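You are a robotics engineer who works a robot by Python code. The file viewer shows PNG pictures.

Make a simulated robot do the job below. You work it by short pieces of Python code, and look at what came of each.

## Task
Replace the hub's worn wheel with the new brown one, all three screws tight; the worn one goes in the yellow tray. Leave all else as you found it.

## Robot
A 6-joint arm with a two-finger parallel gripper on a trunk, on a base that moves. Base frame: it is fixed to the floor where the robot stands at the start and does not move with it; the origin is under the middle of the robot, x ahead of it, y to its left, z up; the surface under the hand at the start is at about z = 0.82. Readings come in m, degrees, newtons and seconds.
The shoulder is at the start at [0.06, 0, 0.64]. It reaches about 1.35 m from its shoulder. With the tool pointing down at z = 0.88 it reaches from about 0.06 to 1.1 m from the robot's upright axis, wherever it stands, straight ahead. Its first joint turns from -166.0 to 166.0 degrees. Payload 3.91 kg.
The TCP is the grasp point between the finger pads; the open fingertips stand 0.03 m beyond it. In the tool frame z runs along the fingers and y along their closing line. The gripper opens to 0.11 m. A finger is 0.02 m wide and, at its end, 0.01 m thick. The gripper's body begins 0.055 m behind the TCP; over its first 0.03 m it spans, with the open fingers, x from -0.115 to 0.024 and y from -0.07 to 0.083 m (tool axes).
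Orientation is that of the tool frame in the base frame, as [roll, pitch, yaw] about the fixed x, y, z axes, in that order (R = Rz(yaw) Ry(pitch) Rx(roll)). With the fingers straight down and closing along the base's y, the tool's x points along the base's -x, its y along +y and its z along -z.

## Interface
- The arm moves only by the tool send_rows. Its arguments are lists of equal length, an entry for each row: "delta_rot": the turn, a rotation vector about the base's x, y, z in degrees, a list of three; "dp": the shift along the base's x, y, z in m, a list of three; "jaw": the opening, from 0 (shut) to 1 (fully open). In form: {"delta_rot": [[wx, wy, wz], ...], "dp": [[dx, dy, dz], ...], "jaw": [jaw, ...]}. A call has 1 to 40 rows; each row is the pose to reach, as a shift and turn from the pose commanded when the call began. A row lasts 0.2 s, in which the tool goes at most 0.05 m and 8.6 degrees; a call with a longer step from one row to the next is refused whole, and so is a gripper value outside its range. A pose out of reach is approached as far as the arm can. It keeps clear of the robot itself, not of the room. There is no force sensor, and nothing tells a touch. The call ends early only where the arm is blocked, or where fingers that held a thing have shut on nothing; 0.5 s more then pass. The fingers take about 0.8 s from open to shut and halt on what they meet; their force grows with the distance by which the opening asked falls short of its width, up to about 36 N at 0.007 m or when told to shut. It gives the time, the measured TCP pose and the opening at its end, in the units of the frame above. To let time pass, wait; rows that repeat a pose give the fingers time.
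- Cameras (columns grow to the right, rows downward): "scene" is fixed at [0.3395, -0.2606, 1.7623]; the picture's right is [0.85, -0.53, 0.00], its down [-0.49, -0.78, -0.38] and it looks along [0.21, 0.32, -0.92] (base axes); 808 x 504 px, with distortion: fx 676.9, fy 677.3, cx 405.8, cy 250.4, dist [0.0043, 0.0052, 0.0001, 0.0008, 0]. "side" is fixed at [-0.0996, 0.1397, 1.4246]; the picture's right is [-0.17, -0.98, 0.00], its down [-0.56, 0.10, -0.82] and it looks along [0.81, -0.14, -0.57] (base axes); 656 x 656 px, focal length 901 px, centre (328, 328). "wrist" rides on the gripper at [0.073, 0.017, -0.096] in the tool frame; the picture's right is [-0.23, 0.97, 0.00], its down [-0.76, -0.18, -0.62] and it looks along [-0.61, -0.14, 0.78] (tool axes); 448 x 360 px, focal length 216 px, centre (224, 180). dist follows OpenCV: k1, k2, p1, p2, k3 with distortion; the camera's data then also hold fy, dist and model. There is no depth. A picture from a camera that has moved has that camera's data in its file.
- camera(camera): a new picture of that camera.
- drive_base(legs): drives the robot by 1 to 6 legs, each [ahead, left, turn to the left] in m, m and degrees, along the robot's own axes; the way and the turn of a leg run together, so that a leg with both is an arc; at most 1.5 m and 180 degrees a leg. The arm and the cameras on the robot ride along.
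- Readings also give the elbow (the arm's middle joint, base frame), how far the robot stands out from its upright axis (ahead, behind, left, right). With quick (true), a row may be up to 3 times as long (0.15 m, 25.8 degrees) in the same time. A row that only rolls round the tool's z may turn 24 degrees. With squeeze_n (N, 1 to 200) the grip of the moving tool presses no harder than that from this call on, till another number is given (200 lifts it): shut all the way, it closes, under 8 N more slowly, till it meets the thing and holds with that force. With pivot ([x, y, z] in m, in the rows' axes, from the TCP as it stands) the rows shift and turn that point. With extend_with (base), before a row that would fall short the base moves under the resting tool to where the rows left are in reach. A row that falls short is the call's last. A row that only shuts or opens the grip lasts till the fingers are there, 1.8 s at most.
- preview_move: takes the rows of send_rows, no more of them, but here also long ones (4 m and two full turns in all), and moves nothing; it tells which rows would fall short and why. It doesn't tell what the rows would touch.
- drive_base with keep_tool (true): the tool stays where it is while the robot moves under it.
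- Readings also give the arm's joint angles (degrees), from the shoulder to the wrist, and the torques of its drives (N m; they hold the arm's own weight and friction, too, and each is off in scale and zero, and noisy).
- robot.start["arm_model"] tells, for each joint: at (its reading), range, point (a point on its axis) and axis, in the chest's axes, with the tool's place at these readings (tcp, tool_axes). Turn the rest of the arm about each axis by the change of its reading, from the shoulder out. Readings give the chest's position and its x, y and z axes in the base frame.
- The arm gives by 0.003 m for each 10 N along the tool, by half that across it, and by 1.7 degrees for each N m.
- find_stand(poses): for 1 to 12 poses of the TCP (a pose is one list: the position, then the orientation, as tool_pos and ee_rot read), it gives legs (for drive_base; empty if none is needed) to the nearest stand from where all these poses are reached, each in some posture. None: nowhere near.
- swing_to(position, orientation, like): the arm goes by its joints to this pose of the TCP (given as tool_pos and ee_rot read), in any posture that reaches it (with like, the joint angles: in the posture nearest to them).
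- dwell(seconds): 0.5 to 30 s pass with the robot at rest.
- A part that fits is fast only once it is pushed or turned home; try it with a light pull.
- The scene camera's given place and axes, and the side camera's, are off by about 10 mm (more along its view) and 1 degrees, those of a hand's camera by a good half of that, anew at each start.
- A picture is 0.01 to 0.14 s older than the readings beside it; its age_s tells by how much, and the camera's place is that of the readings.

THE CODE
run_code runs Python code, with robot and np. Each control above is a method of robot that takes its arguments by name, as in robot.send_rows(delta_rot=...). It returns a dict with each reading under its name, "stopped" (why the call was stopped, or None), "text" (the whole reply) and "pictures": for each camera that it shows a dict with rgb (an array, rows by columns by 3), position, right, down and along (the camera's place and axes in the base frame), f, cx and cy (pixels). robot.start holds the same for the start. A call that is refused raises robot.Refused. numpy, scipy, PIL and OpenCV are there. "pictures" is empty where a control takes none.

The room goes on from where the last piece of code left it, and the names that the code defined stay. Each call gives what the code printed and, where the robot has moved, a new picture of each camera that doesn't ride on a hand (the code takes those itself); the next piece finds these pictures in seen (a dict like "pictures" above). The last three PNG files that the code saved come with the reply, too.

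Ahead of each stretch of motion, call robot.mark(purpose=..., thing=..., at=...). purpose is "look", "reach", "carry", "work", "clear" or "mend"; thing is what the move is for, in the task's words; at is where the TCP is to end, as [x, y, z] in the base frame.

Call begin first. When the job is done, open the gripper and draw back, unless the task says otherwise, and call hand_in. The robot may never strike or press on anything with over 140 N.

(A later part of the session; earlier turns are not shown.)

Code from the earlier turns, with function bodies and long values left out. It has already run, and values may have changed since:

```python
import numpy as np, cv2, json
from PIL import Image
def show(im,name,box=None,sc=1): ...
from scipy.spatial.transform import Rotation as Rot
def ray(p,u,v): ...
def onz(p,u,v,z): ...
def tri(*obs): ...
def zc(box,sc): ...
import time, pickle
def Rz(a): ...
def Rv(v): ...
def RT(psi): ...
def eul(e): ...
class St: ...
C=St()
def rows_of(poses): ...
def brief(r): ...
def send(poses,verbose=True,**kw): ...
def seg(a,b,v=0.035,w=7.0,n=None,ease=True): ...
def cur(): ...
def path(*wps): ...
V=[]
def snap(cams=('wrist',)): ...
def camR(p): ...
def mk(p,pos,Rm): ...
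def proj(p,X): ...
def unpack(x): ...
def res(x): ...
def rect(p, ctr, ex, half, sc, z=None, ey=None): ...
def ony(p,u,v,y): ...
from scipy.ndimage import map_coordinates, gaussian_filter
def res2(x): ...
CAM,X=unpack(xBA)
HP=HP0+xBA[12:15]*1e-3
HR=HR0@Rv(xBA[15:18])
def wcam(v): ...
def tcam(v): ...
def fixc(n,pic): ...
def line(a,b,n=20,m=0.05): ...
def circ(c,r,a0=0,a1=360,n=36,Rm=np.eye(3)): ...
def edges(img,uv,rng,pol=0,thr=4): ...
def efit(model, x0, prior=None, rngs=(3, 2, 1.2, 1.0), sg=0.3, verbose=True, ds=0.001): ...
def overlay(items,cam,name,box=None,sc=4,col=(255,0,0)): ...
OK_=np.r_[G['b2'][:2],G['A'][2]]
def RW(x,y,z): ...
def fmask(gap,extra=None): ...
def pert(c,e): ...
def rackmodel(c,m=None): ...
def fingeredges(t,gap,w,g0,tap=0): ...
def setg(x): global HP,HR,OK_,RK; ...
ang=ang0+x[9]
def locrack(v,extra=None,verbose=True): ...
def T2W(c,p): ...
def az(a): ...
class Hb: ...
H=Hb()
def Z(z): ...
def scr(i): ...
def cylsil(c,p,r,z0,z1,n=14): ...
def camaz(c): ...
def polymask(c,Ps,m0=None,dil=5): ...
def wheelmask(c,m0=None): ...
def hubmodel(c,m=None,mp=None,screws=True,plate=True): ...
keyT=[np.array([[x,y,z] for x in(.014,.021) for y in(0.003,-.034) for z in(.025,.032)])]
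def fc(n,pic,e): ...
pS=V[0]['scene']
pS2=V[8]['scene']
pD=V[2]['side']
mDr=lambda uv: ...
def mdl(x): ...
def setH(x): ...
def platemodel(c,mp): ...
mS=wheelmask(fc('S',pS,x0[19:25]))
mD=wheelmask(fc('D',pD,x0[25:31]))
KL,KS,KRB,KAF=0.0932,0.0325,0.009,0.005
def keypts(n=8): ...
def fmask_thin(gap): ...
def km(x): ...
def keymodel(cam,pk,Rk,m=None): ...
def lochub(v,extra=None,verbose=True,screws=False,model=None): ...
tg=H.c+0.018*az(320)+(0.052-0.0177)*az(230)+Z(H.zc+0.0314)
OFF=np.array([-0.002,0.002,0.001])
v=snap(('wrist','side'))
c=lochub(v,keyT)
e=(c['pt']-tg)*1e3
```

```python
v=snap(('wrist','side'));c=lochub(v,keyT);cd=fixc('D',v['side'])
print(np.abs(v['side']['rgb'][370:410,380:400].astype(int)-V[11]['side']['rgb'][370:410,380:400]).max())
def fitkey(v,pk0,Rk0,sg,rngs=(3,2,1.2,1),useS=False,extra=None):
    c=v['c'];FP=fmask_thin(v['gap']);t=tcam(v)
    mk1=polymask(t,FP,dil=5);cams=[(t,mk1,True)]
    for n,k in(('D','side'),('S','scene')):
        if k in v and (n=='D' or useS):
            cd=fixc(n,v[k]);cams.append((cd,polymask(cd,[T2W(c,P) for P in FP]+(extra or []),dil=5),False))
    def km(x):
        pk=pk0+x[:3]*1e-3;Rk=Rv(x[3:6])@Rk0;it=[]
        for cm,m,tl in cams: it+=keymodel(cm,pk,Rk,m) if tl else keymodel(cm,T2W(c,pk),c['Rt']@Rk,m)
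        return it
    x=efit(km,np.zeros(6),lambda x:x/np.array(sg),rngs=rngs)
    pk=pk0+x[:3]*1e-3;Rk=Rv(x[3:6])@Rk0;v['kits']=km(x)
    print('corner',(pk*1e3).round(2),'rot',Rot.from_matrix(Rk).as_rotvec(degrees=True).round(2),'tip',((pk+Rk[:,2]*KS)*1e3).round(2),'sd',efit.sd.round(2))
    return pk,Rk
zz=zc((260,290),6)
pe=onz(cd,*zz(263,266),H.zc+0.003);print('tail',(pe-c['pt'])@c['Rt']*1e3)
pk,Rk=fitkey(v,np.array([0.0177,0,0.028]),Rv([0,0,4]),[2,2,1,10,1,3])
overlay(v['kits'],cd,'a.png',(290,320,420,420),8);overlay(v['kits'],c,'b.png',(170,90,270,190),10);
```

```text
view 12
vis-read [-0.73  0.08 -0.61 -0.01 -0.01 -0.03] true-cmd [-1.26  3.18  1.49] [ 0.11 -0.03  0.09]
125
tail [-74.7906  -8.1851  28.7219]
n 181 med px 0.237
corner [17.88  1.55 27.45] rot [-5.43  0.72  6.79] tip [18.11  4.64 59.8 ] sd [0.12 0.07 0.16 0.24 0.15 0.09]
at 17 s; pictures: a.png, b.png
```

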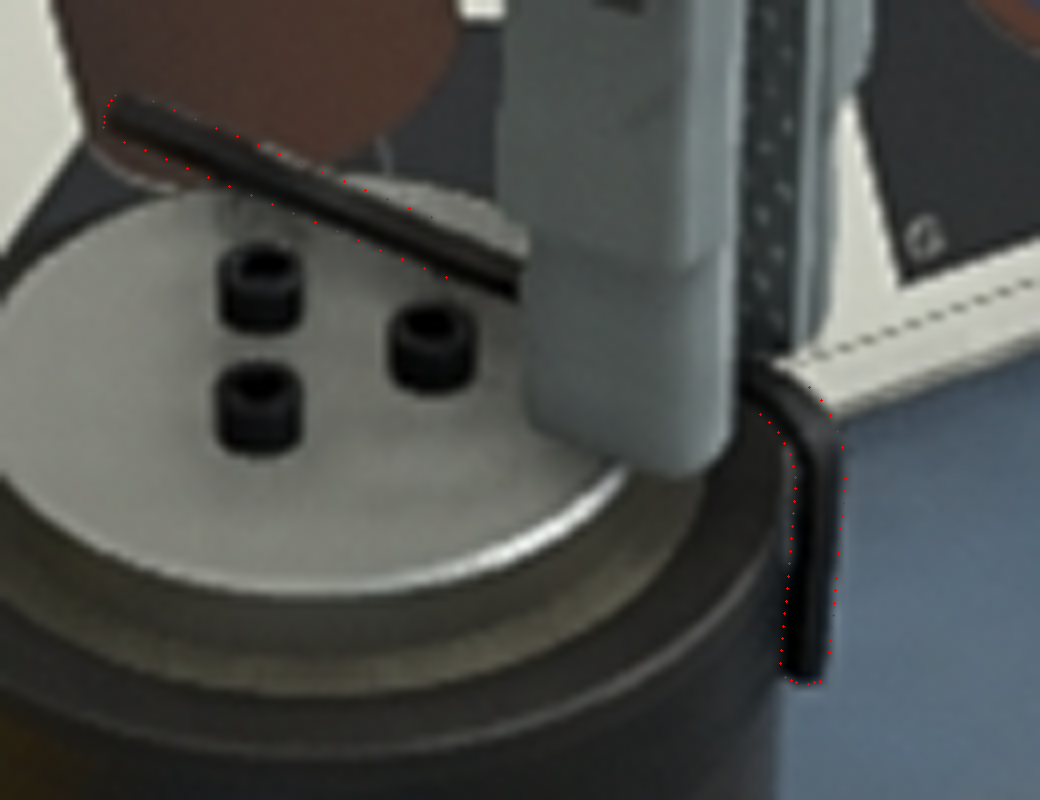

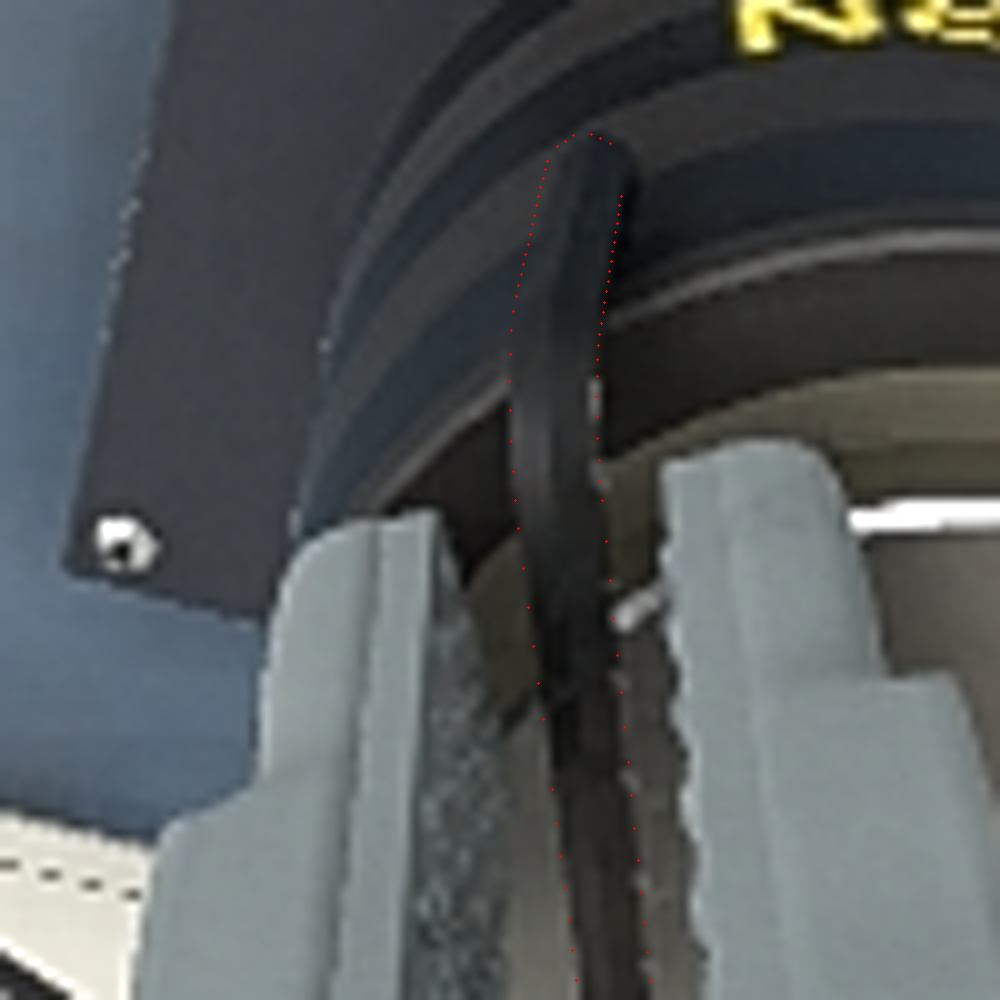

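```python
kc=T2W(c,pk);Rn=RT(50-6.8)
tg2=np.r_[kc[:2],H.zw+0.031+0.001]-0.0003*Rn[:,0]
for sx in(-1,1):
    for y in(.0065,.0165): print(np.linalg.norm((tg2+Rn@[sx*.01,y,0]-H.c)[:2]))
OFF=c['pt']-C.p;print(OFF,tg2-c['pt'])
robot.mark(purpose='reach',thing='hex key',at=list(tg2))
p=tg2-OFF
r=send(path(dict(p=np.r_[p[:2],C.p[2]+0.0005],R=Rn,n=3),dict(p=p,n=2)))
v=snap(('wrist','side'));c=lochub(v);cd=fixc('D',v['side'])
pk,Rk=fitkey(v,(kc-c['pt'])@c['Rt'],np.eye(3),[1,1,1,10,1,3])
overlay(v['kits'],cd,'a.png',(290,320,420,420),8);overlay(v['kits'],c,'b.png',(170,90,270,190),10);
```

```text
0.04181978274181043
0.039097160713779555
0.06077960205252183
0.05893940764013325
[-0.0013  0.0032  0.0015] [-0.0124 -0.0125 -0.0094]
t 18.0 pos [0.4685, -0.0109, 0.9911] err mm [-2.3  2.1  1.8] rot [179.8, 0.3, -136.7] erot [ 0.35 -0.08  0.1 ] gap 0.0131 stop None
   q [1.7, -18.2, 0.0, 115.3, 0.4, 82.8, -45.0] tau [0.75, -6.89, -2.1, -18.8, 0.01, 0.34, 0.14]
view 13
vis-read [-0.39  0.41 -0.85  0.07  0.04 -0.04] true-cmd [-1.94  2.14  1.  ] [ 0.35 -0.1   0.1 ]
n 86 med px 0.208
corner [-1.32  0.25 17.92] rot [1.45 1.73 0.04] tip [-0.34 -0.58 50.39] sd [0.23 0.16 0.26 0.51 0.29 0.32]
at 19 s; pictures: scene, side, a.png, b.png
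```

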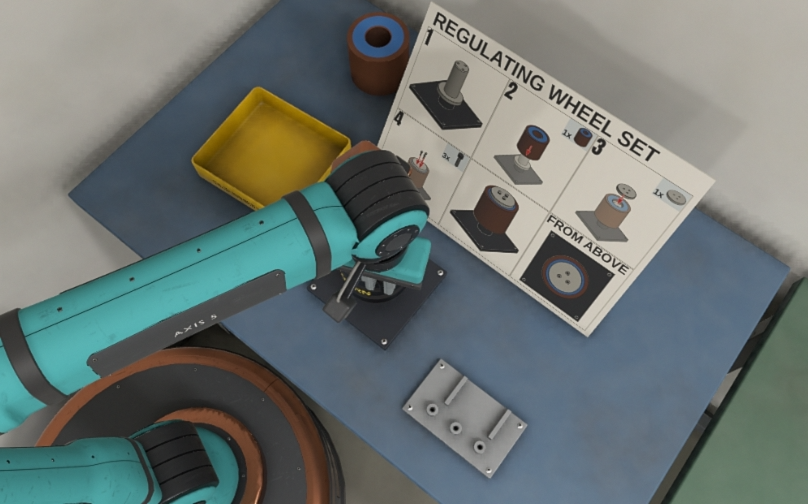

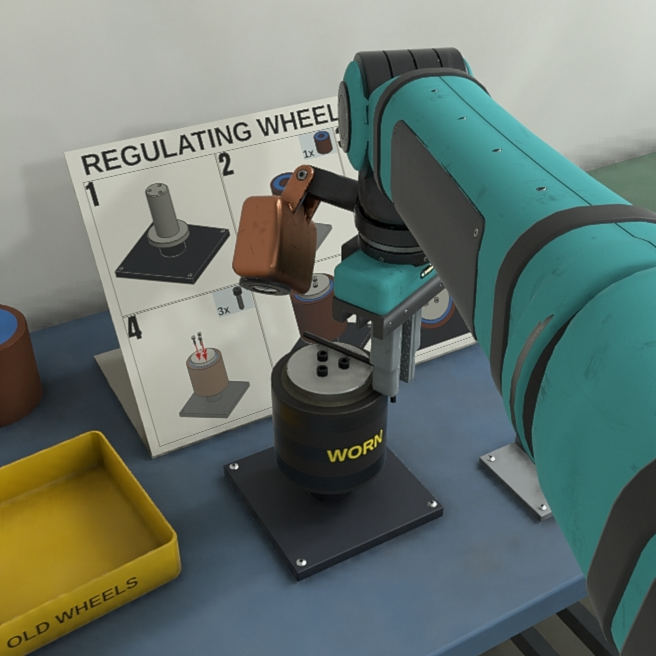

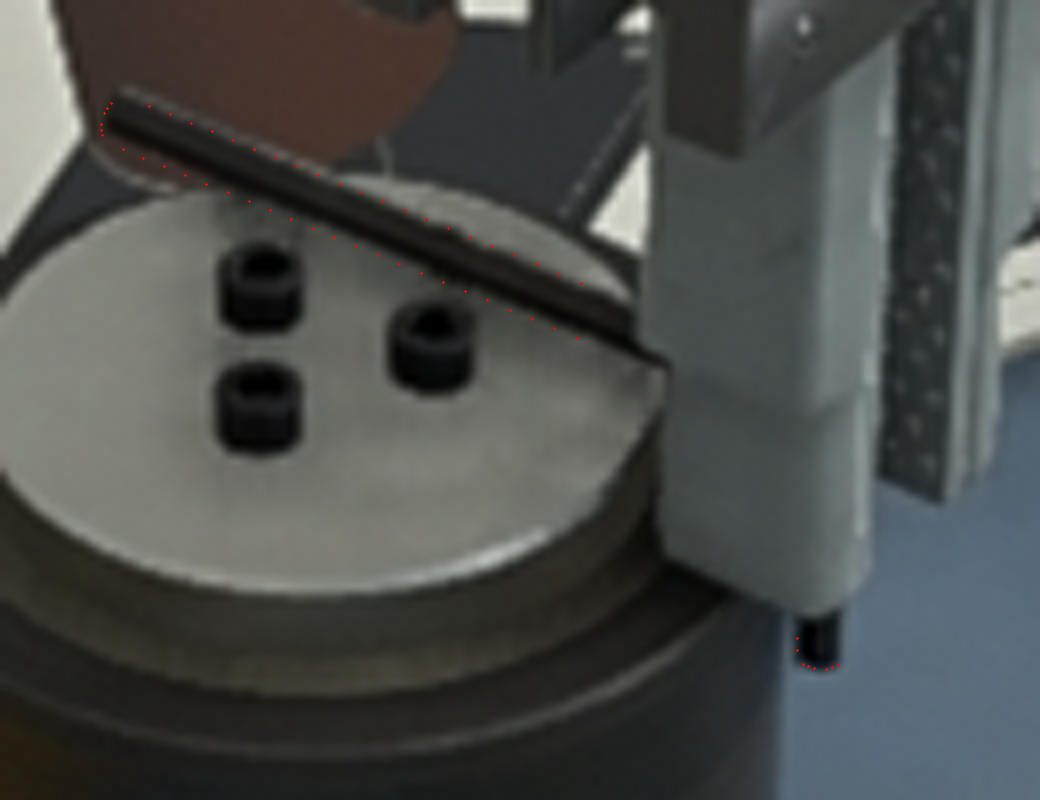

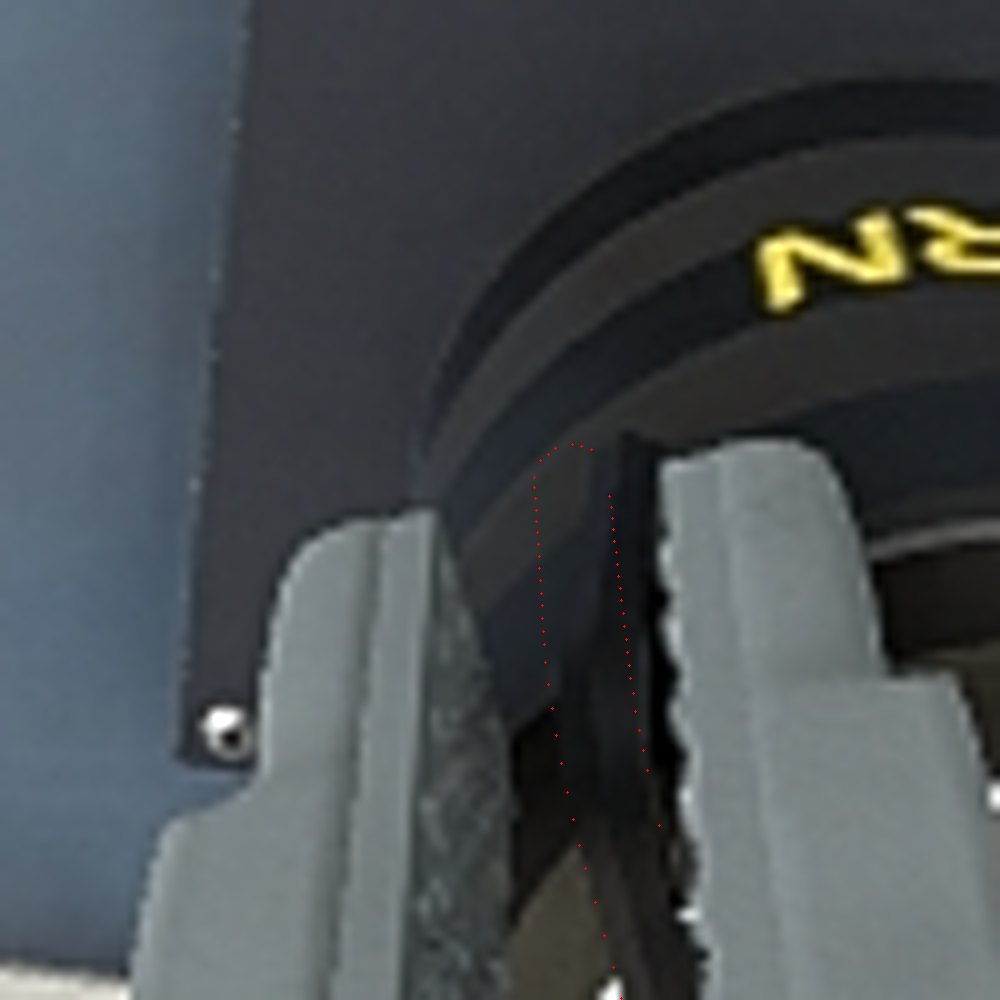

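```python
r=send(path(dict(p=C.p-0.0013*Rn[:,0],j=0.085,n=1),dict(j=0,n=1)),squeeze_n=200)
v=snap(('wrist','side'));c=lochub(v);cd=fixc('D',v['side'])
pk,Rk=fitkey(v,(kc-c['pt'])@c['Rt']*[1,0,1],np.eye(3),[1,.2,1,1,1,1])
overlay(v['kits'],cd,'a.png',(290,320,420,420),8);overlay(v['kits'],c,'b.png',(170,90,270,190),10);
ims=[]
for i in (8,9,10):
    ims.append(np.hstack([np.clip(rect(V[i]['c'],scr(k)+Z(H.zc+.0062),[1,0,0],0.008,20).astype(float)*4,0,255).astype(np.uint8) for k in range(3)]))
Image.fromarray(np.vstack(ims)).save('w.png')
```

```text
t 20.1 pos [0.4705, -0.0098, 0.9905] err mm [-1.3  2.3  1.2] rot [179.8, 0.2, -136.7] erot [ 0.28 -0.01  0.1 ] gap 0.004 stop None
   q [1.5, -18.1, 0.0, 115.2, 0.3, 82.8, -44.8] tau [1.17, -6.6, -2.11, -19.17, 0.03, 0.27, 0.14]
view 14
vis-read [-0.65  0.86 -0.56  0.02 -0.01  0.03] true-cmd [-2.18  2.82  0.96] [ 0.31 -0.02  0.11]
n 62 med px 0.257
corner [-0.11 -0.05 17.16] rot [ 0.06 -0.59 -1.73] tip [-0.45 -0.09 49.66] sd [0.28 0.19 0.3  0.56 0.41 0.41]
at 20 s; pictures: scene, side, a.png, b.png, w.png
```

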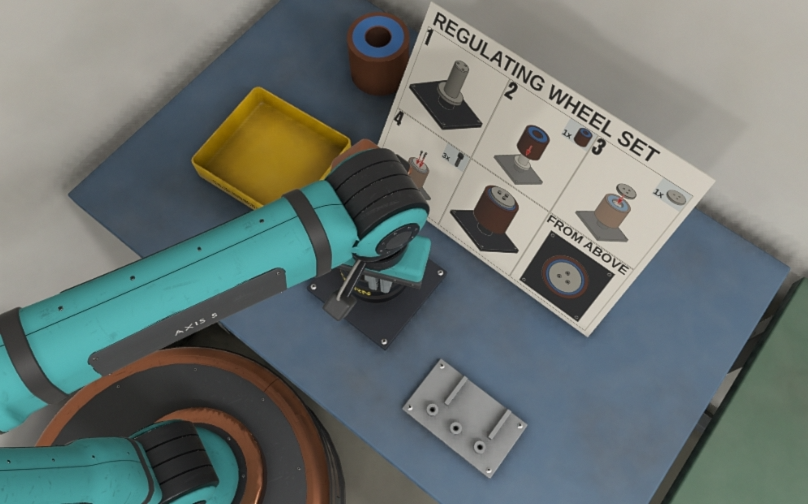

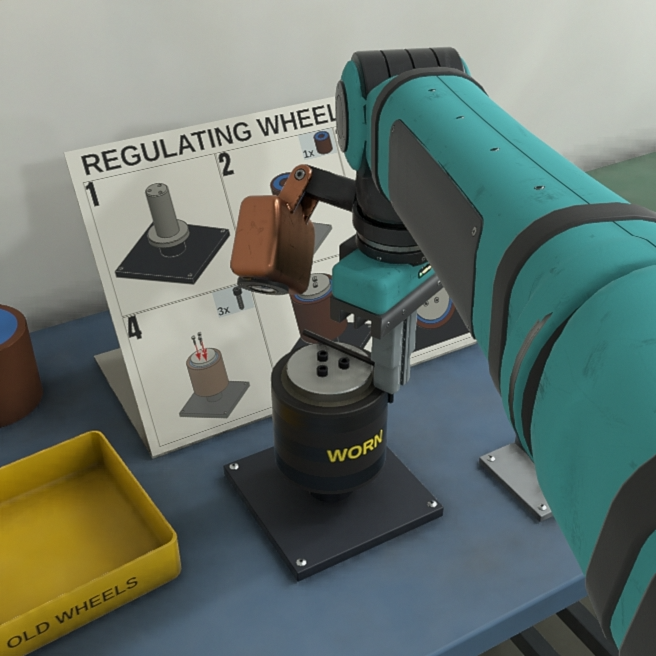

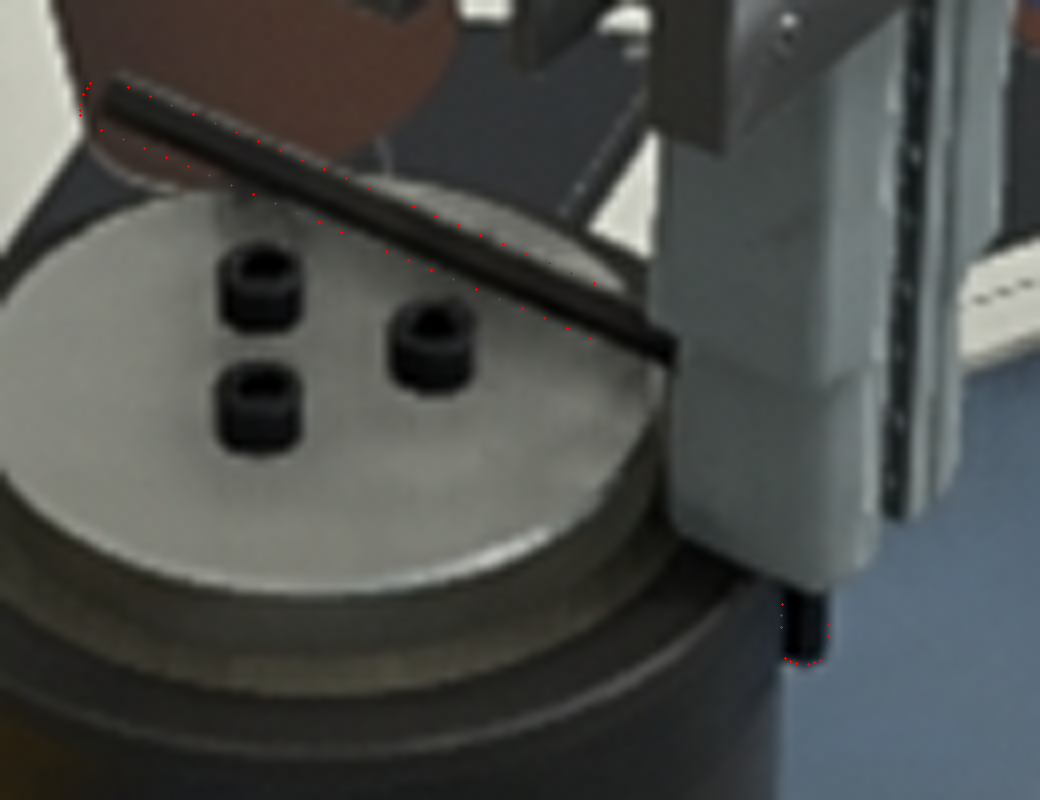

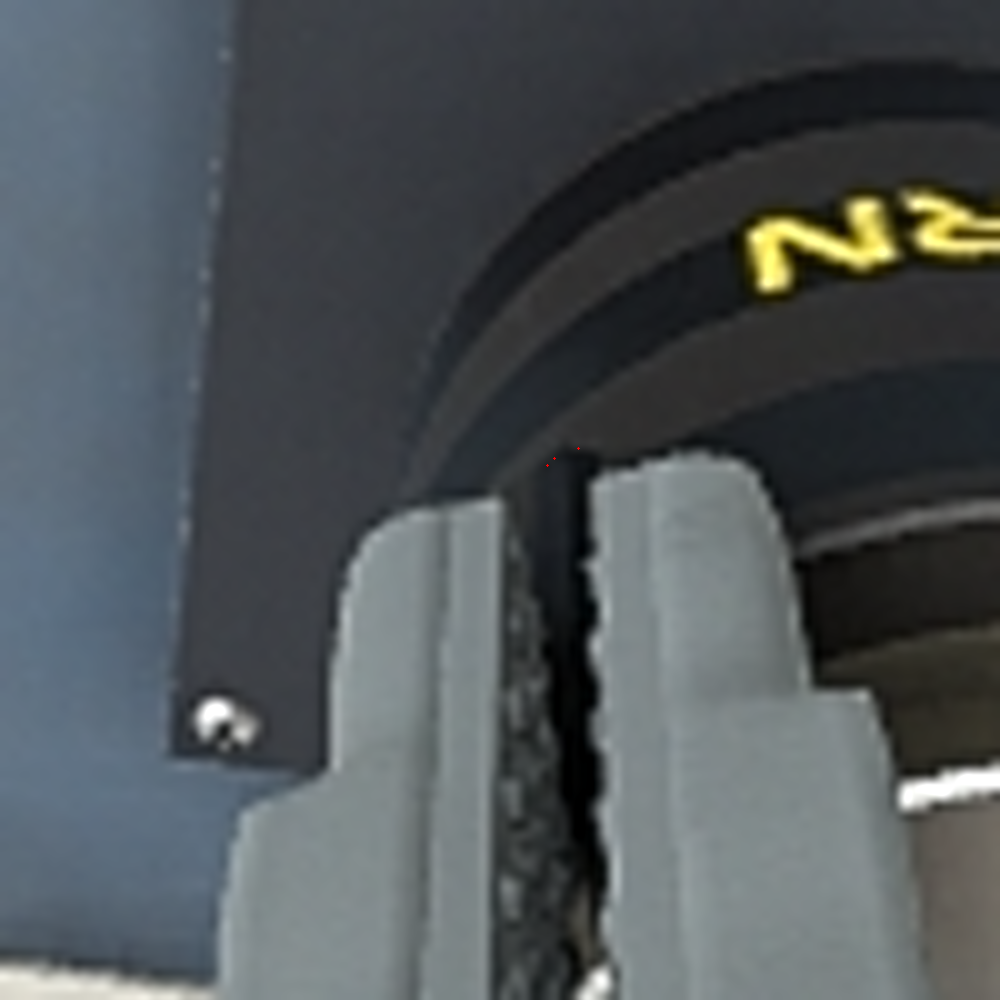

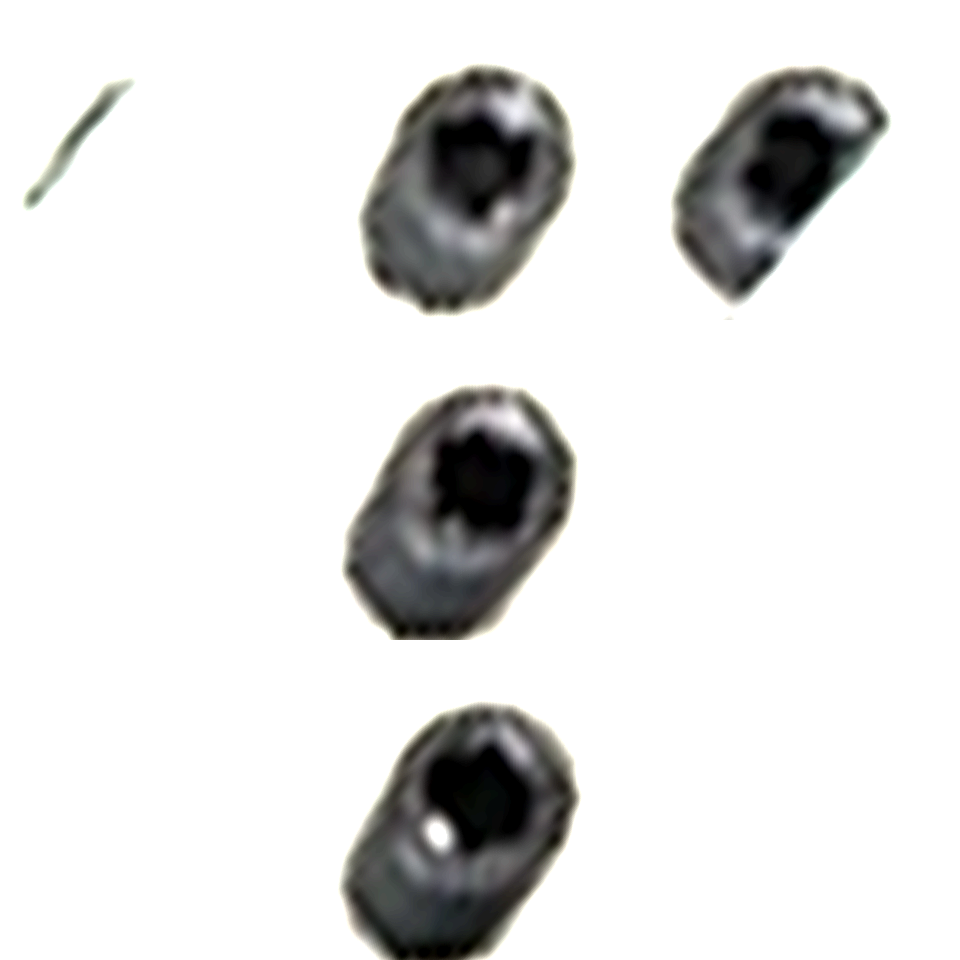

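```python
def hexphase(cams,P,rr=(0.0022,0.0033),search=0.0006):
    out=[]
    for c in cams:
        g=c['rgb'].astype(float).mean(2);th=np.radians(np.arange(0,360,5));best=None
        def samp(P,r): 
            uv=proj(c,P+r*np.c_[np.cos(th),np.sin(th),0*th]);return np.minimum(map_coordinates(g,[uv[:,1],uv[:,0]],order=1),35)
        for dx in np.arange(-search,search+1e-5,.00015):
            for dy in np.arange(-search,search+1e-5,.00015):
                Q=P+[dx,dy,0];sc=samp(Q,.0022).mean()+samp(Q,.0026).mean()
                if best is None or sc<best[0]:best=(sc,Q)
        Q=best[1]
        z=-sum((samp(Q,r)*np.exp(6j*th)).mean() for r in np.linspace(*rr,6))/6
        out.append(z);print('  off',((Q-P)*1e3)[:2].round(2),'phase',round(np.degrees(np.angle(z))/6%60,1),'amp',round(abs(z),2))
    z=np.mean(out);return np.degrees(np.angle(z))/6%60,abs(z)
print(hexphase([V[i]['c'] for i in (8,9,10,11,12,13,14)],scr(1)+Z(H.zc+.0062)))
TIP=np.array([0,0,0.0500])
tg=scr(2)+Z(H.zc+0.006+TIP[2])
robot.mark(purpose='carry',thing='hex key to the first screw',at=list(tg))
OFF=np.array([-0.0018,0.0027,0.001])
r=send(path(dict(p=C.p+Z(0.042)+0.002*az(240),n=3)))
try:
    r=send(path(dict(p=tg-OFF+Z(0.006),R=RT(-160),w=21)))
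except robot.Refused as e: print('refused',e)
v=snap(('wrist','side','scene'))
show(v['wrist']['rgb'],'w.png',(150,50,330,230),6);show(v['side']['rgb'],'a.png',(260,290,440,430),6)
```

```text
off [-0.6  -0.15] phase 25.2 amp 0.34
  off [ 0.   -0.45] phase 24.8 amp 1.06
  off [-0.15  0.  ] phase 14.2 amp 1.45
  off [-0.45  0.15] phase 0.9 amp 0.27
  off [-0.45  0.15] phase 5.8 amp 0.31
  off [0.3  0.45] phase 48.9 amp 0.33
  off [0.3  0.15] phase 26.2 amp 1.4
(np.float64(20.579852158860913), np.float64(0.44541908523917373))
t 21.2 pos [0.4693, -0.0109, 1.0319] err mm [-1.5  3.   0.6] rot [179.7, 0.2, -136.7] erot [0.36 0.06 0.1 ] gap 0.004 stop None
   q [1.9, -18.2, 0.0, 110.9, 0.4, 87.3, -45.2] tau [0.45, -6.27, -2.11, -19.61, -0.08, 0.33, 0.2]
refused row 1 steps farther than a row can; nothing moved
view 15
at 21 s; pictures: scene, side, w.png, a.png
```

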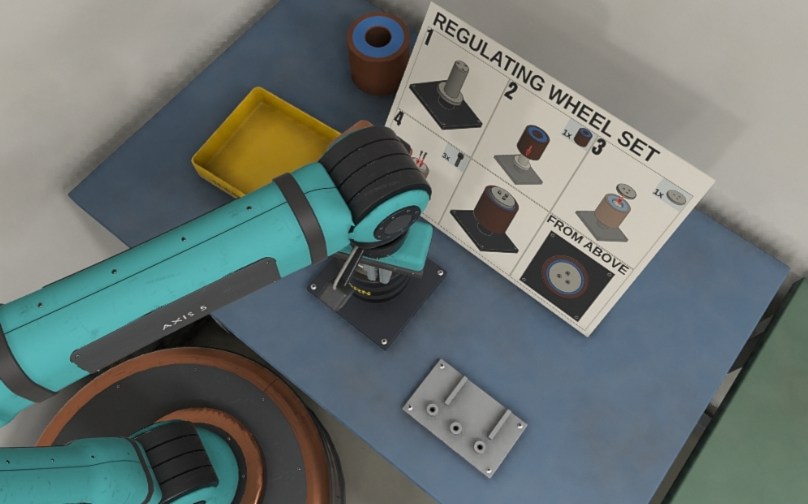

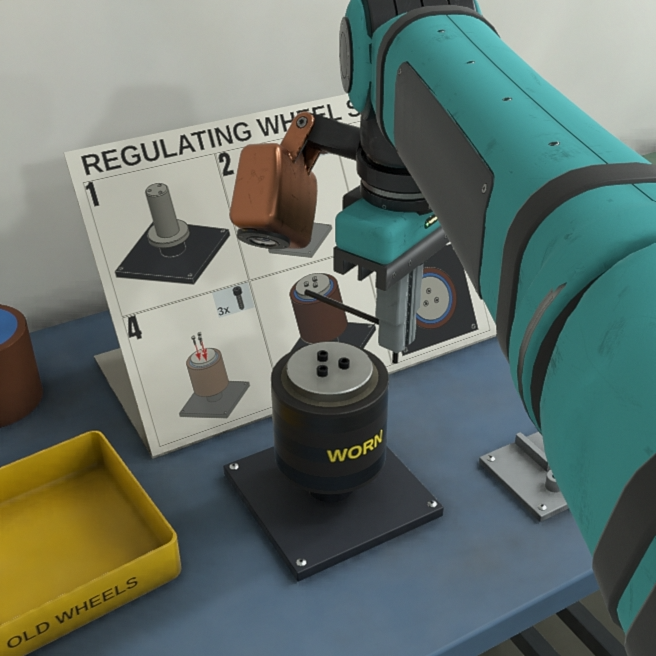

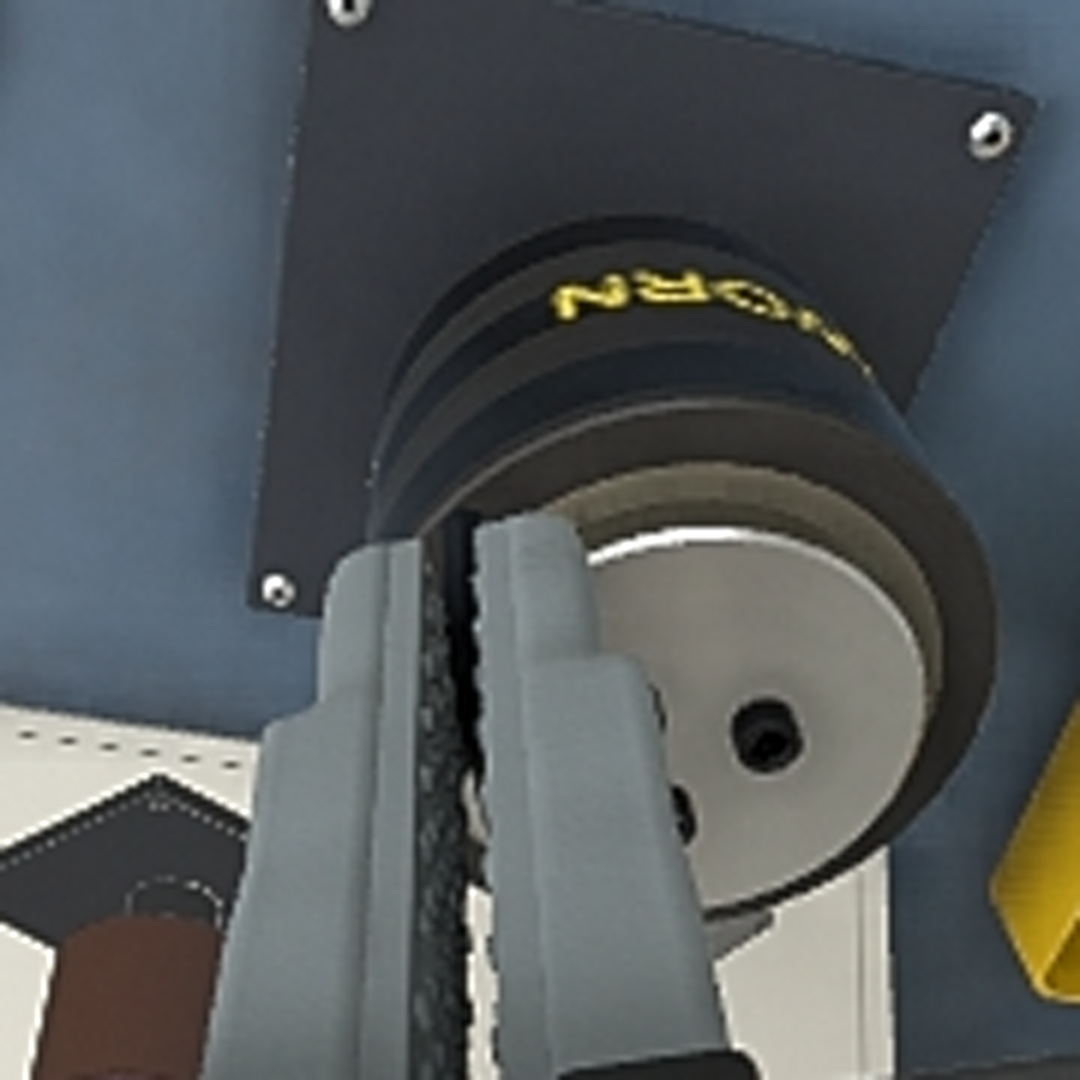

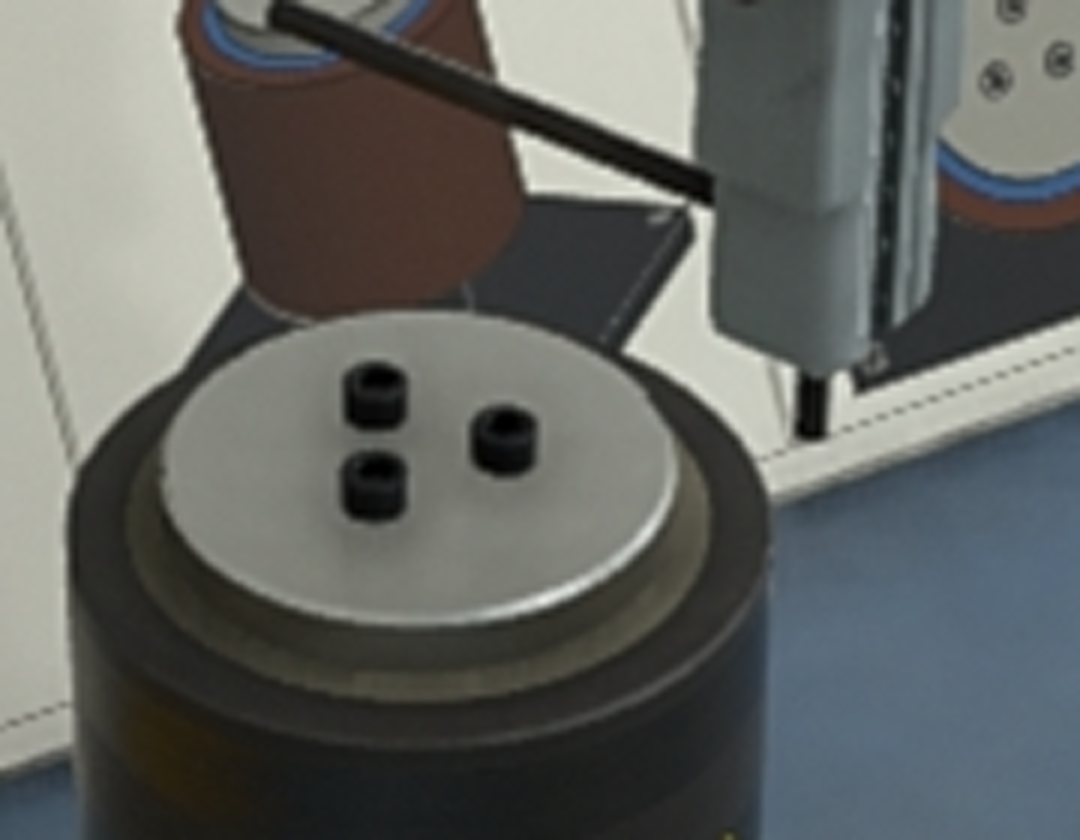

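```python
def rows_of(poses):
    rv=[];prev=np.zeros(3)
    for p,R,j in poses:
        w=Rot.from_matrix(R@C.R.T).as_rotvec(degrees=True);n=np.linalg.norm(w)
        if n>1e-6:
            w2=w-360*w/n
            if np.linalg.norm(w2-prev)<np.linalg.norm(w-prev):w=w2
        rv.append(list(map(float,w)));prev=w
    return dict(dp=[list(map(float,p-C.p)) for p,R,j in poses],delta_rot=rv,jaw=[float(np.clip(j,0,1)) for p,R,j in poses])
def path(*wps):
    a=cur();out=[]
    for w in wps:
        p=np.array(w.get('p',a[0]),float)+np.array(w.get('d',[0,0,0]));j=w.get('j',a[2])
        if 'turn' in w:
            t=w['turn'];dist=np.linalg.norm(p-a[0])
            n=w.get('n') or max(1,int(np.ceil(max(dist/w.get('v',.035),abs(t)/w.get('w',8.4 if dist>1e-7 else 23.5)))))
            out+=[(a[0]+(p-a[0])*i/n,Rz(t*i/n)@a[1],a[2]+(j-a[2])*i/n) for i in range(1,n+1)];a=out[-1];continue
        R=w.get('R',a[1])
        out+=seg(a,(p,R,j),w.get('v',0.035),w.get('w',7.5),w.get('n'));a=(p,R,j)
    return out
def psi_of(R): return np.degrees(np.arctan2(-R[1,0],-R[0,0]))
c=lochub(v);pk,Rk=fitkey(v,np.array([0,0,.0175]),np.eye(3),[1,.1,1,.5,1,.5])
r=send(path(dict(p=tg-OFF+Z(0.006),turn=-42),dict(turn=-160-43.2+42)))
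v=snap(('wrist','side','scene'));c=lochub(v);cd=fixc('D',v['side'])
pk,Rk=fitkey(v,pk,Rk,[1,.1,1,.5,1,.5])
print('tip-screw',(T2W(c,pk+Rk[:,2]*KS)-scr(2)-Z(H.zc+.006))*1e3)
overlay(v['its']+v['kits'],c,'w.png',(130,20,340,230),5);overlay(v['kits'],cd,'a.png',(260,290,440,430),6);
```

```text
vis-read [-0.82  0.02  0.31 -0.04 -0.07 -0.06] true-cmd [-2.49  2.29  1.6 ] [ 0.3  -0.05  0.07]
n 70 med px 0.253
corner [-0.48 -0.06 17.41] rot [0.11 0.78 0.83] tip [-0.04 -0.12 49.91] sd [0.22 0.1  0.24 0.42 0.24 0.21]
t 24.0 pos [0.4878, 0.0282, 1.0301] err mm [-1.5  2.9  0.5] rot [-179.9, 0.4, 20.2] erot [-0.04  0.41  0.2 ] gap 0.004 stop None
   q [-3.8, -16.2, 0.0, 109.6, 0.0, 86.8, 163.6] tau [0.7, -8.71, -2.05, -19.53, -0.2, 0.55, 0.12]
view 16
vis-read [ 0.3  -0.21 -0.1  -0.02 -0.02 -0.07] true-cmd [-1.17  3.58  0.76] [0.01 0.33 0.09]
n 65 med px 0.21
corner [-0.3  -0.06 18.6 ] rot [ 0.14 -1.11  0.22] tip [-0.93 -0.14 51.09] sd [0.17 0.09 0.19 0.27 0.15 0.12]
tip-screw [-0.5916  0.6981  4.6766]
at 24 s; pictures: scene, side, w.png, a.png
```

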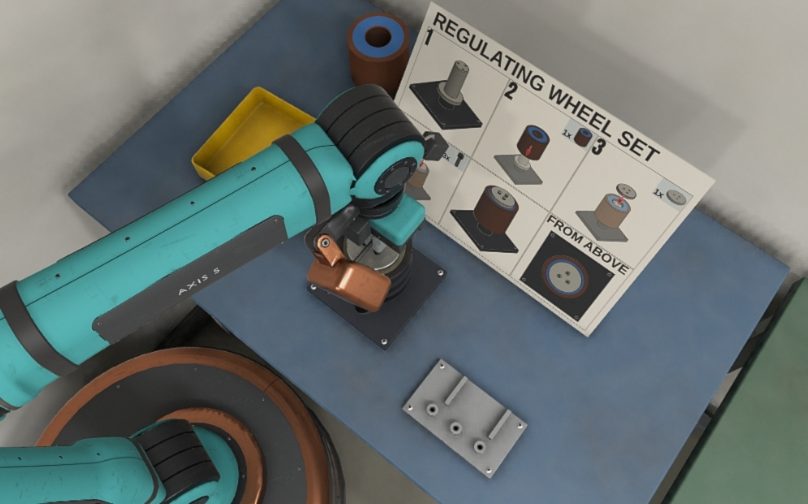

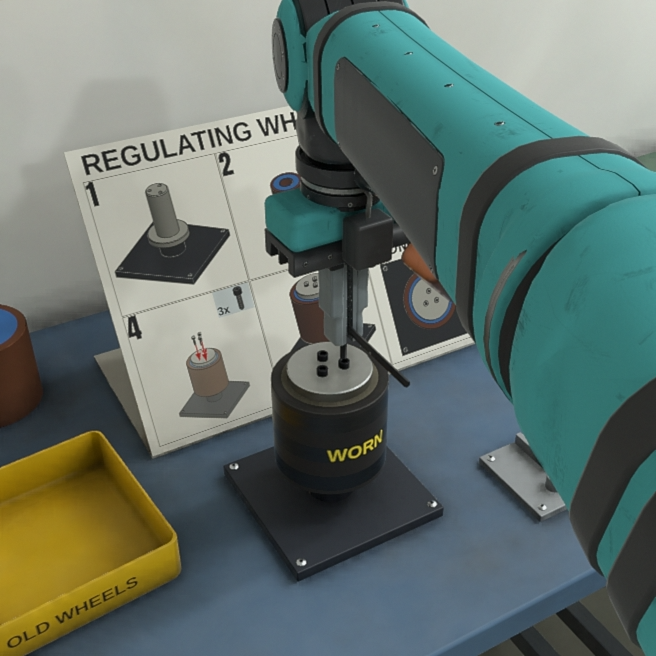

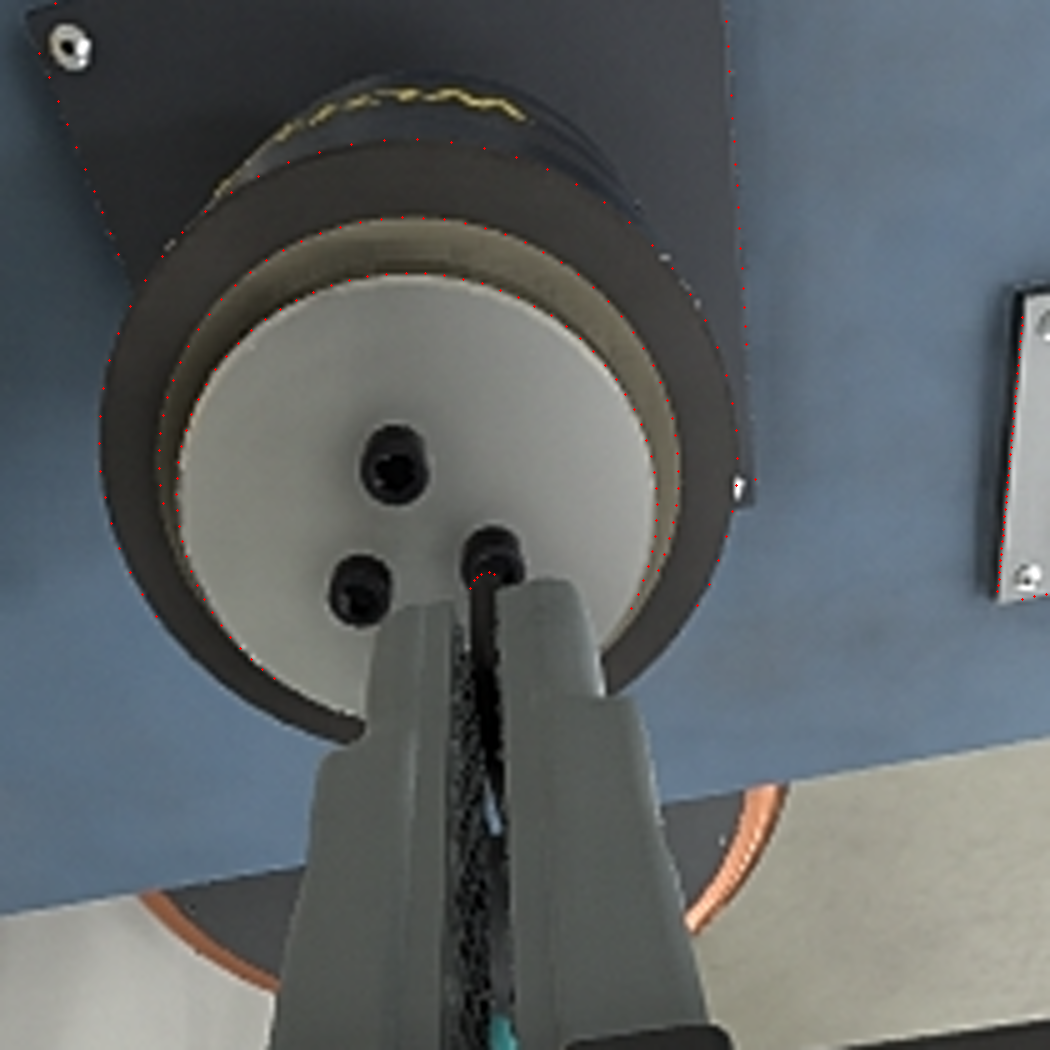

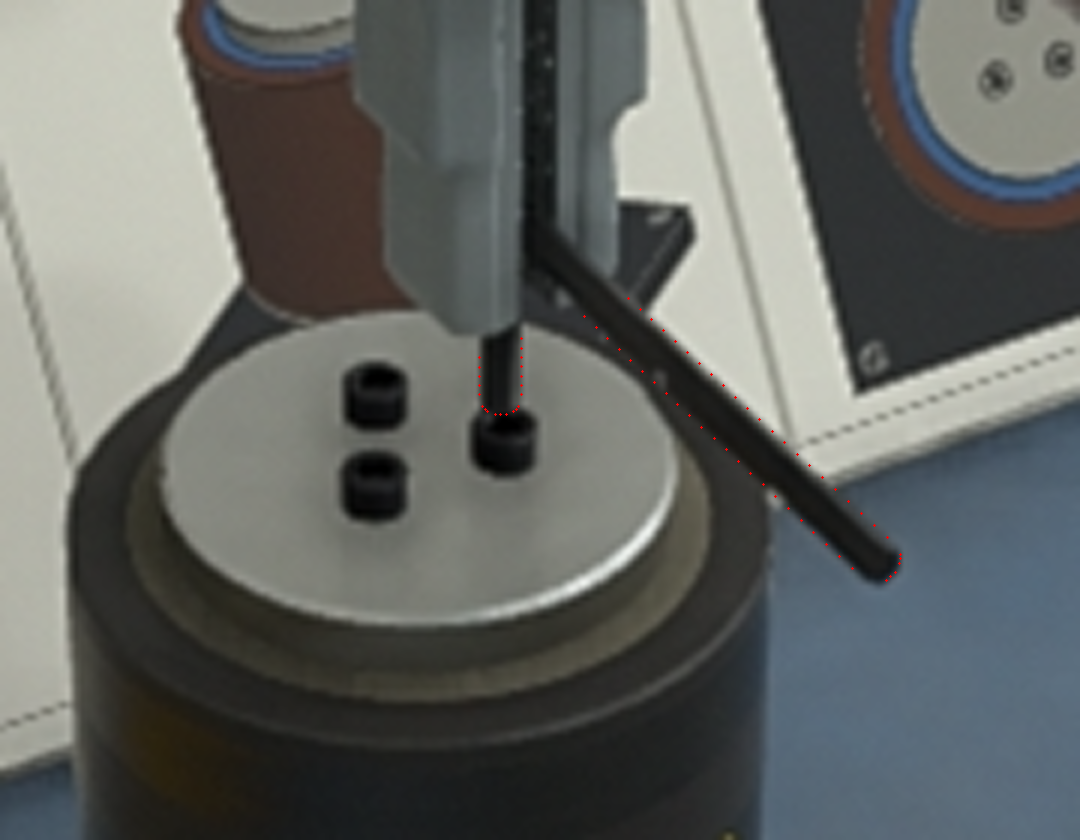

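```python
GAM=2.2
def edges(img,uv,rng,pol=0,thr=4):
    t=np.gradient(uv,axis=0);t/=np.linalg.norm(t,axis=1)[:,None]+1e-9;nr=np.c_[t[:,1],-t[:,0]]
    ss=np.arange(-rng-1,rng+1.01,0.125);P=uv[:,None]+ss[None,:,None]*nr[:,None]
    key=(id(img),GAM)
    if key not in edges.c or edges.c[key][0] is not img:
        if len(edges.c)>40: edges.c.clear()
        edges.c[key]=(img,[(img[...,k]/255.)**GAM for k in range(3)])
    L=edges.c[key][1]
    pr=np.stack([map_coordinates(L[k],[P[...,1],P[...,0]],order=3,mode='nearest',prefilter=False) for k in range(3)],-1)
    g=(pr[:,8:]-pr[:,:-8]);ss=ss[4:-4];pg=255*pr**(1/GAM);gg=np.linalg.norm(pg[:,8:]-pg[:,:-8],axis=2)/1.73
    m=np.linalg.norm(g,axis=2) if pol==0 else pol*g.mean(2)
    k=m.argmax(1);st=gg[np.arange(len(k)),k]
    ok=(k>1)&(k<len(ss)-2)&(st>thr)&(uv[:,0]>2)&(uv[:,1]>2)&(uv[:,0]<img.shape[1]-3)&(uv[:,1]<img.shape[0]-3)
    return uv+ss[k][:,None]*nr,nr,ok,st
edges.c={}
for GAM in(1,1.6,2.2):
    for nm,cm in(('w',V[16]['c']),('D',fixc('D',V[16]['side'])),('S',fixc('S',V[0]['scene']))):
        def m_(x): return [(cm,P,0) for i in(0,1) for P in cylsil(cm,scr(i)+np.r_[x[:2],0]*1e-3,x[2]*1e-3,H.zc,H.zc+x[3]*1e-3,24)]+[(cm,circ(H.c+Z(H.zc)+np.r_[x[4:6],0]*1e-3,x[6]*1e-3,n=100),0)]
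        print(GAM,nm,efit(m_,[0,0,4.7,6,0,0,36.2],verbose=False,rngs=(1.5,1)).round(2))
```

```text
1 w [-0.28  0.13  4.64  6.15  0.01  0.06 36.08]
1 D [ 1.21 -0.15  4.5   5.48 -0.16 -0.01 36.26]
1 S [ 0.08  0.15  4.42  6.28  0.04 -0.13 36.16]
1.6 w [-0.34  0.11  4.73  5.97  0.03  0.06 36.04]
1.6 D [ 1.08 -0.14  4.62  5.69 -0.16 -0.05 36.17]
1.6 S [ 0.11  0.23  4.63  6.21 -0.02 -0.19 36.03]
2.2 w [-0.33  0.1   4.76  6.    0.07  0.08 35.99]
2.2 D [ 1.   -0.13  4.69  5.79 -0.17 -0.06 36.1 ]
2.2 S [ 0.15  0.27  4.8   6.04 -0.05 -0.27 35.95]
at 24 s; pictures: none, as the robot has not moved
```

```python
GAM=2.2
def setH(x):
    H.c=np.array([0.4896,0.0398,0])+np.r_[x[:2],0]*1e-3;H.zp=0.8300+x[2]*1e-3;H.zc=0.9686+x[3]*1e-3;H.rc=0.036+x[4]*1e-3
    H.zw=0.9590+x[5]*1e-3;H.rw=0.050+x[6]*1e-3;H.rb=0.041+x[7]*1e-3;H.rs=0.012+x[8]*1e-3;H.ph=20+x[9];H.hp=0.075+x[10]*1e-3;H.rh=0.00475+x[11]*1e-3;H.hh=0.006;H.zt=H.zc+0.0008+x[12]*1e-3
RISE=[0,0,0]
def hubmodel(c,m=None,mp=None,screws=(),plate=True):
    a=camaz(c);it=[(c,circ(H.c+Z(H.zc),H.rc,n=90),0,m),(c,circ(H.c+Z(H.zw),H.rb,a-100,a+100,50),0,m),(c,circ(H.c+Z(H.zw),H.rw,a-125,a+125,50),0,m)]
    if plate: it+=platemodel(c,mp)
    for i in (screws or ()):
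        for P in cylsil(c,scr(i),H.rh,H.zt+RISE[i],H.zt+RISE[i]+H.hh): it.append((c,P,0,m))
    return it
VI=[2,7,8,10,14,15,16];HPa=HP.copy();HRa=HR.copy();OK0=OK_.copy();ang0=ang;CAM1=dict(CAM)
def fc(n,pic,e):
    b=CAM1[n];Rr=Rv(e[3:6]);ctr=np.array([0.49,0.04,0.97])
    return mk(pic,ctr+Rr@(b['position']-ctr)+np.array(e[:3])*1e-3,Rr@b['Rm'])
setH(np.zeros(13));WC={i:wcam(V[i]) for i in VI};MS={i:fmask(V[i]['gap'],keyT if i in(7,8,10) else None) for i in VI};MP={i:wheelmask(WC[i],MS[i]) for i in VI}
FP=fmask_thin(.004);KM={i:polymask(fixc('D',V[i]['side']),[T2W(V[i]['c'],P) for P in FP],dil=5) for i in(14,15,16)};kmw=polymask(tcam(V[16]),FP,dil=3)
def mdl(x):
    setg(x[:10]);setH(x[13:26]);it=[];pk=np.array([0,0,.018])+x[38:41]*1e-3;Rk=Rv(x[41:44])
    for k,i in enumerate(VI):
        w=pert(WC[i],x[44+6*k:50+6*k])
        it+=rackmodel(w,MS[i] if i<8 else MP[i])
        if i>=8: it+=hubmodel(w,MS[i],MP[i],(0,1) if i==16 else (0,1,2))
        if i in(2,7): it+=fingeredges(tcam(V[i]),V[i]['gap'],0.01+x[10]*1e-3,(0.78+x[11])*1e-3,0)
        if i in KM: it+=keymodel(fc('D',V[i]['side'],x[32:38]),T2W(w,pk),w['Rt']@Rk,KM[i])+keymodel(tcam(V[i]),pk,Rk,lambda uv:kmw(uv)&(uv[:,1]<142))
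    it+=fingeredges(tcam(V[1]),V[1]['gap'],0.01+x[10]*1e-3,(0.78+x[11])*1e-3,0)+fingeredges(tcam(V[4]),V[4]['gap'],0.01+x[10]*1e-3,(0.78+x[11])*1e-3,0)
    return it+hubmodel(fc('S',pS,x[26:32]),None,mS,(0,1,2))+rackmodel(fc('S',pS2,x[26:32]))+hubmodel(fc('D',pD,x[32:38]),None,mD,(0,1,2))+rackmodel(fc('D',pD,x[32:38]),mDr)
sg_=np.r_[[1]*3,[.2]*3,[2]*3,.5,.5,.5,1,[2]*13,([3]*3+[.3]*3)*2,1,.2,1,.4,1,.4,([.45]*3+[.06]*3)*len(VI)]
t0=time.time();x=efit(mdl,np.zeros(len(sg_)),lambda x:x/sg_,rngs=(2,1));its=mdl(x);print(time.time()-t0)
print('he',x[:13].round(2),efit.sd[:13].round(2));print('hub',x[13:26].round(2));print(x[26:].reshape(-1,6).round(2));print(efit.sd[38:44])
xJ=x.copy()
```

```text
n 3335 med px 0.123
18.80812382698059
he [-0.07  0.11 -0.18  0.07 -0.06  0.01  0.34 -0.78 -0.41 -0.03 -0.19  0.04 -0.  ] [0.08 0.07 0.11 0.03 0.03 0.03 0.21 0.21 0.24 0.04 0.03 0.03 1.  ]
hub [ 0.33  0.04 -0.73 -0.15  0.1   0.1   0.09  0.07  0.03  0.14  0.24 -0.03  0.05]
[[-0.1  -0.85  2.2  -0.02  0.    0.01]
 [-1.28  0.27  1.22 -0.01  0.02  0.02]
 [-0.3  -0.17  0.    0.13 -0.19  0.06]
 [ 0.16 -1.01 -0.1   0.01 -0.01 -0.02]
 [ 0.08 -0.02 -0.58 -0.03  0.01 -0.01]
 [ 0.3   0.72  1.17 -0.08 -0.03  0.01]
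 [-0.38  0.03 -0.38 -0.03 -0.   -0.  ]
 [-0.32  0.64 -0.41  0.03  0.01  0.07]
 [-0.43 -0.07  0.41 -0.04 -0.06 -0.03]
 [ 0.6  -0.32  0.15 -0.06  0.   -0.02]]
[0.1444 0.1258 0.2148 0.2574 0.1228 0.1338]
at 24 s; pictures: none, as the robot has not moved
```

```python
CAM['S']=fc('S',pS,x[26:32]);CAM['D']=fc('D',pD,x[32:38]);ang=ang0+x[9]
for k,i in enumerate(VI): V[i]['c']=pert(WC[i],x[44+6*k:50+6*k])
PK=np.array([0,0,.018])+x[38:41]*1e-3;RKEY=Rv(x[41:44]);TIP=PK+RKEY[:,2]*KS;print(TIP)
def tiperr(c,i): return (T2W(c,TIP)-scr(i)-Z(H.zt+H.hh+RISE[i]))*1e3
c=V[16]['c'];print(tiperr(c,2),(c['pt']-C.p)*1e3)
c=lochub(V[16],screws=(0,1));print(tiperr(c,2))
for k in(0,1):print(hexphase([c],scr(k)+Z(H.zt+.006)))
overlay(its,c,'w.png',(180,90,260,170),12);overlay(its,V[16]['side'],'a.png',(305,335,365,385),16);
```

```text
[-0.0004 -0.0002  0.0505]
[-0.1786  0.8405  4.8353] [-0.8691  3.4638  1.0152]
vis-read [ 0.54 -0.29  0.07 -0.08 -0.03 -0.03] true-cmd [-0.93  3.5   0.93] [-0.05  0.31  0.13]
[-0.2111  0.8594  4.7503]
  off [ 0.15 -0.45] phase 18.2 amp 0.92
(np.float64(18.238079852010554), np.float64(0.9215069976165492))
  off [ 0.  -0.6] phase 0.6 amp 0.57
(np.float64(0.5590552418486904), np.float64(0.5671596905572223))
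at 24 s; pictures: w.png, a.png
```

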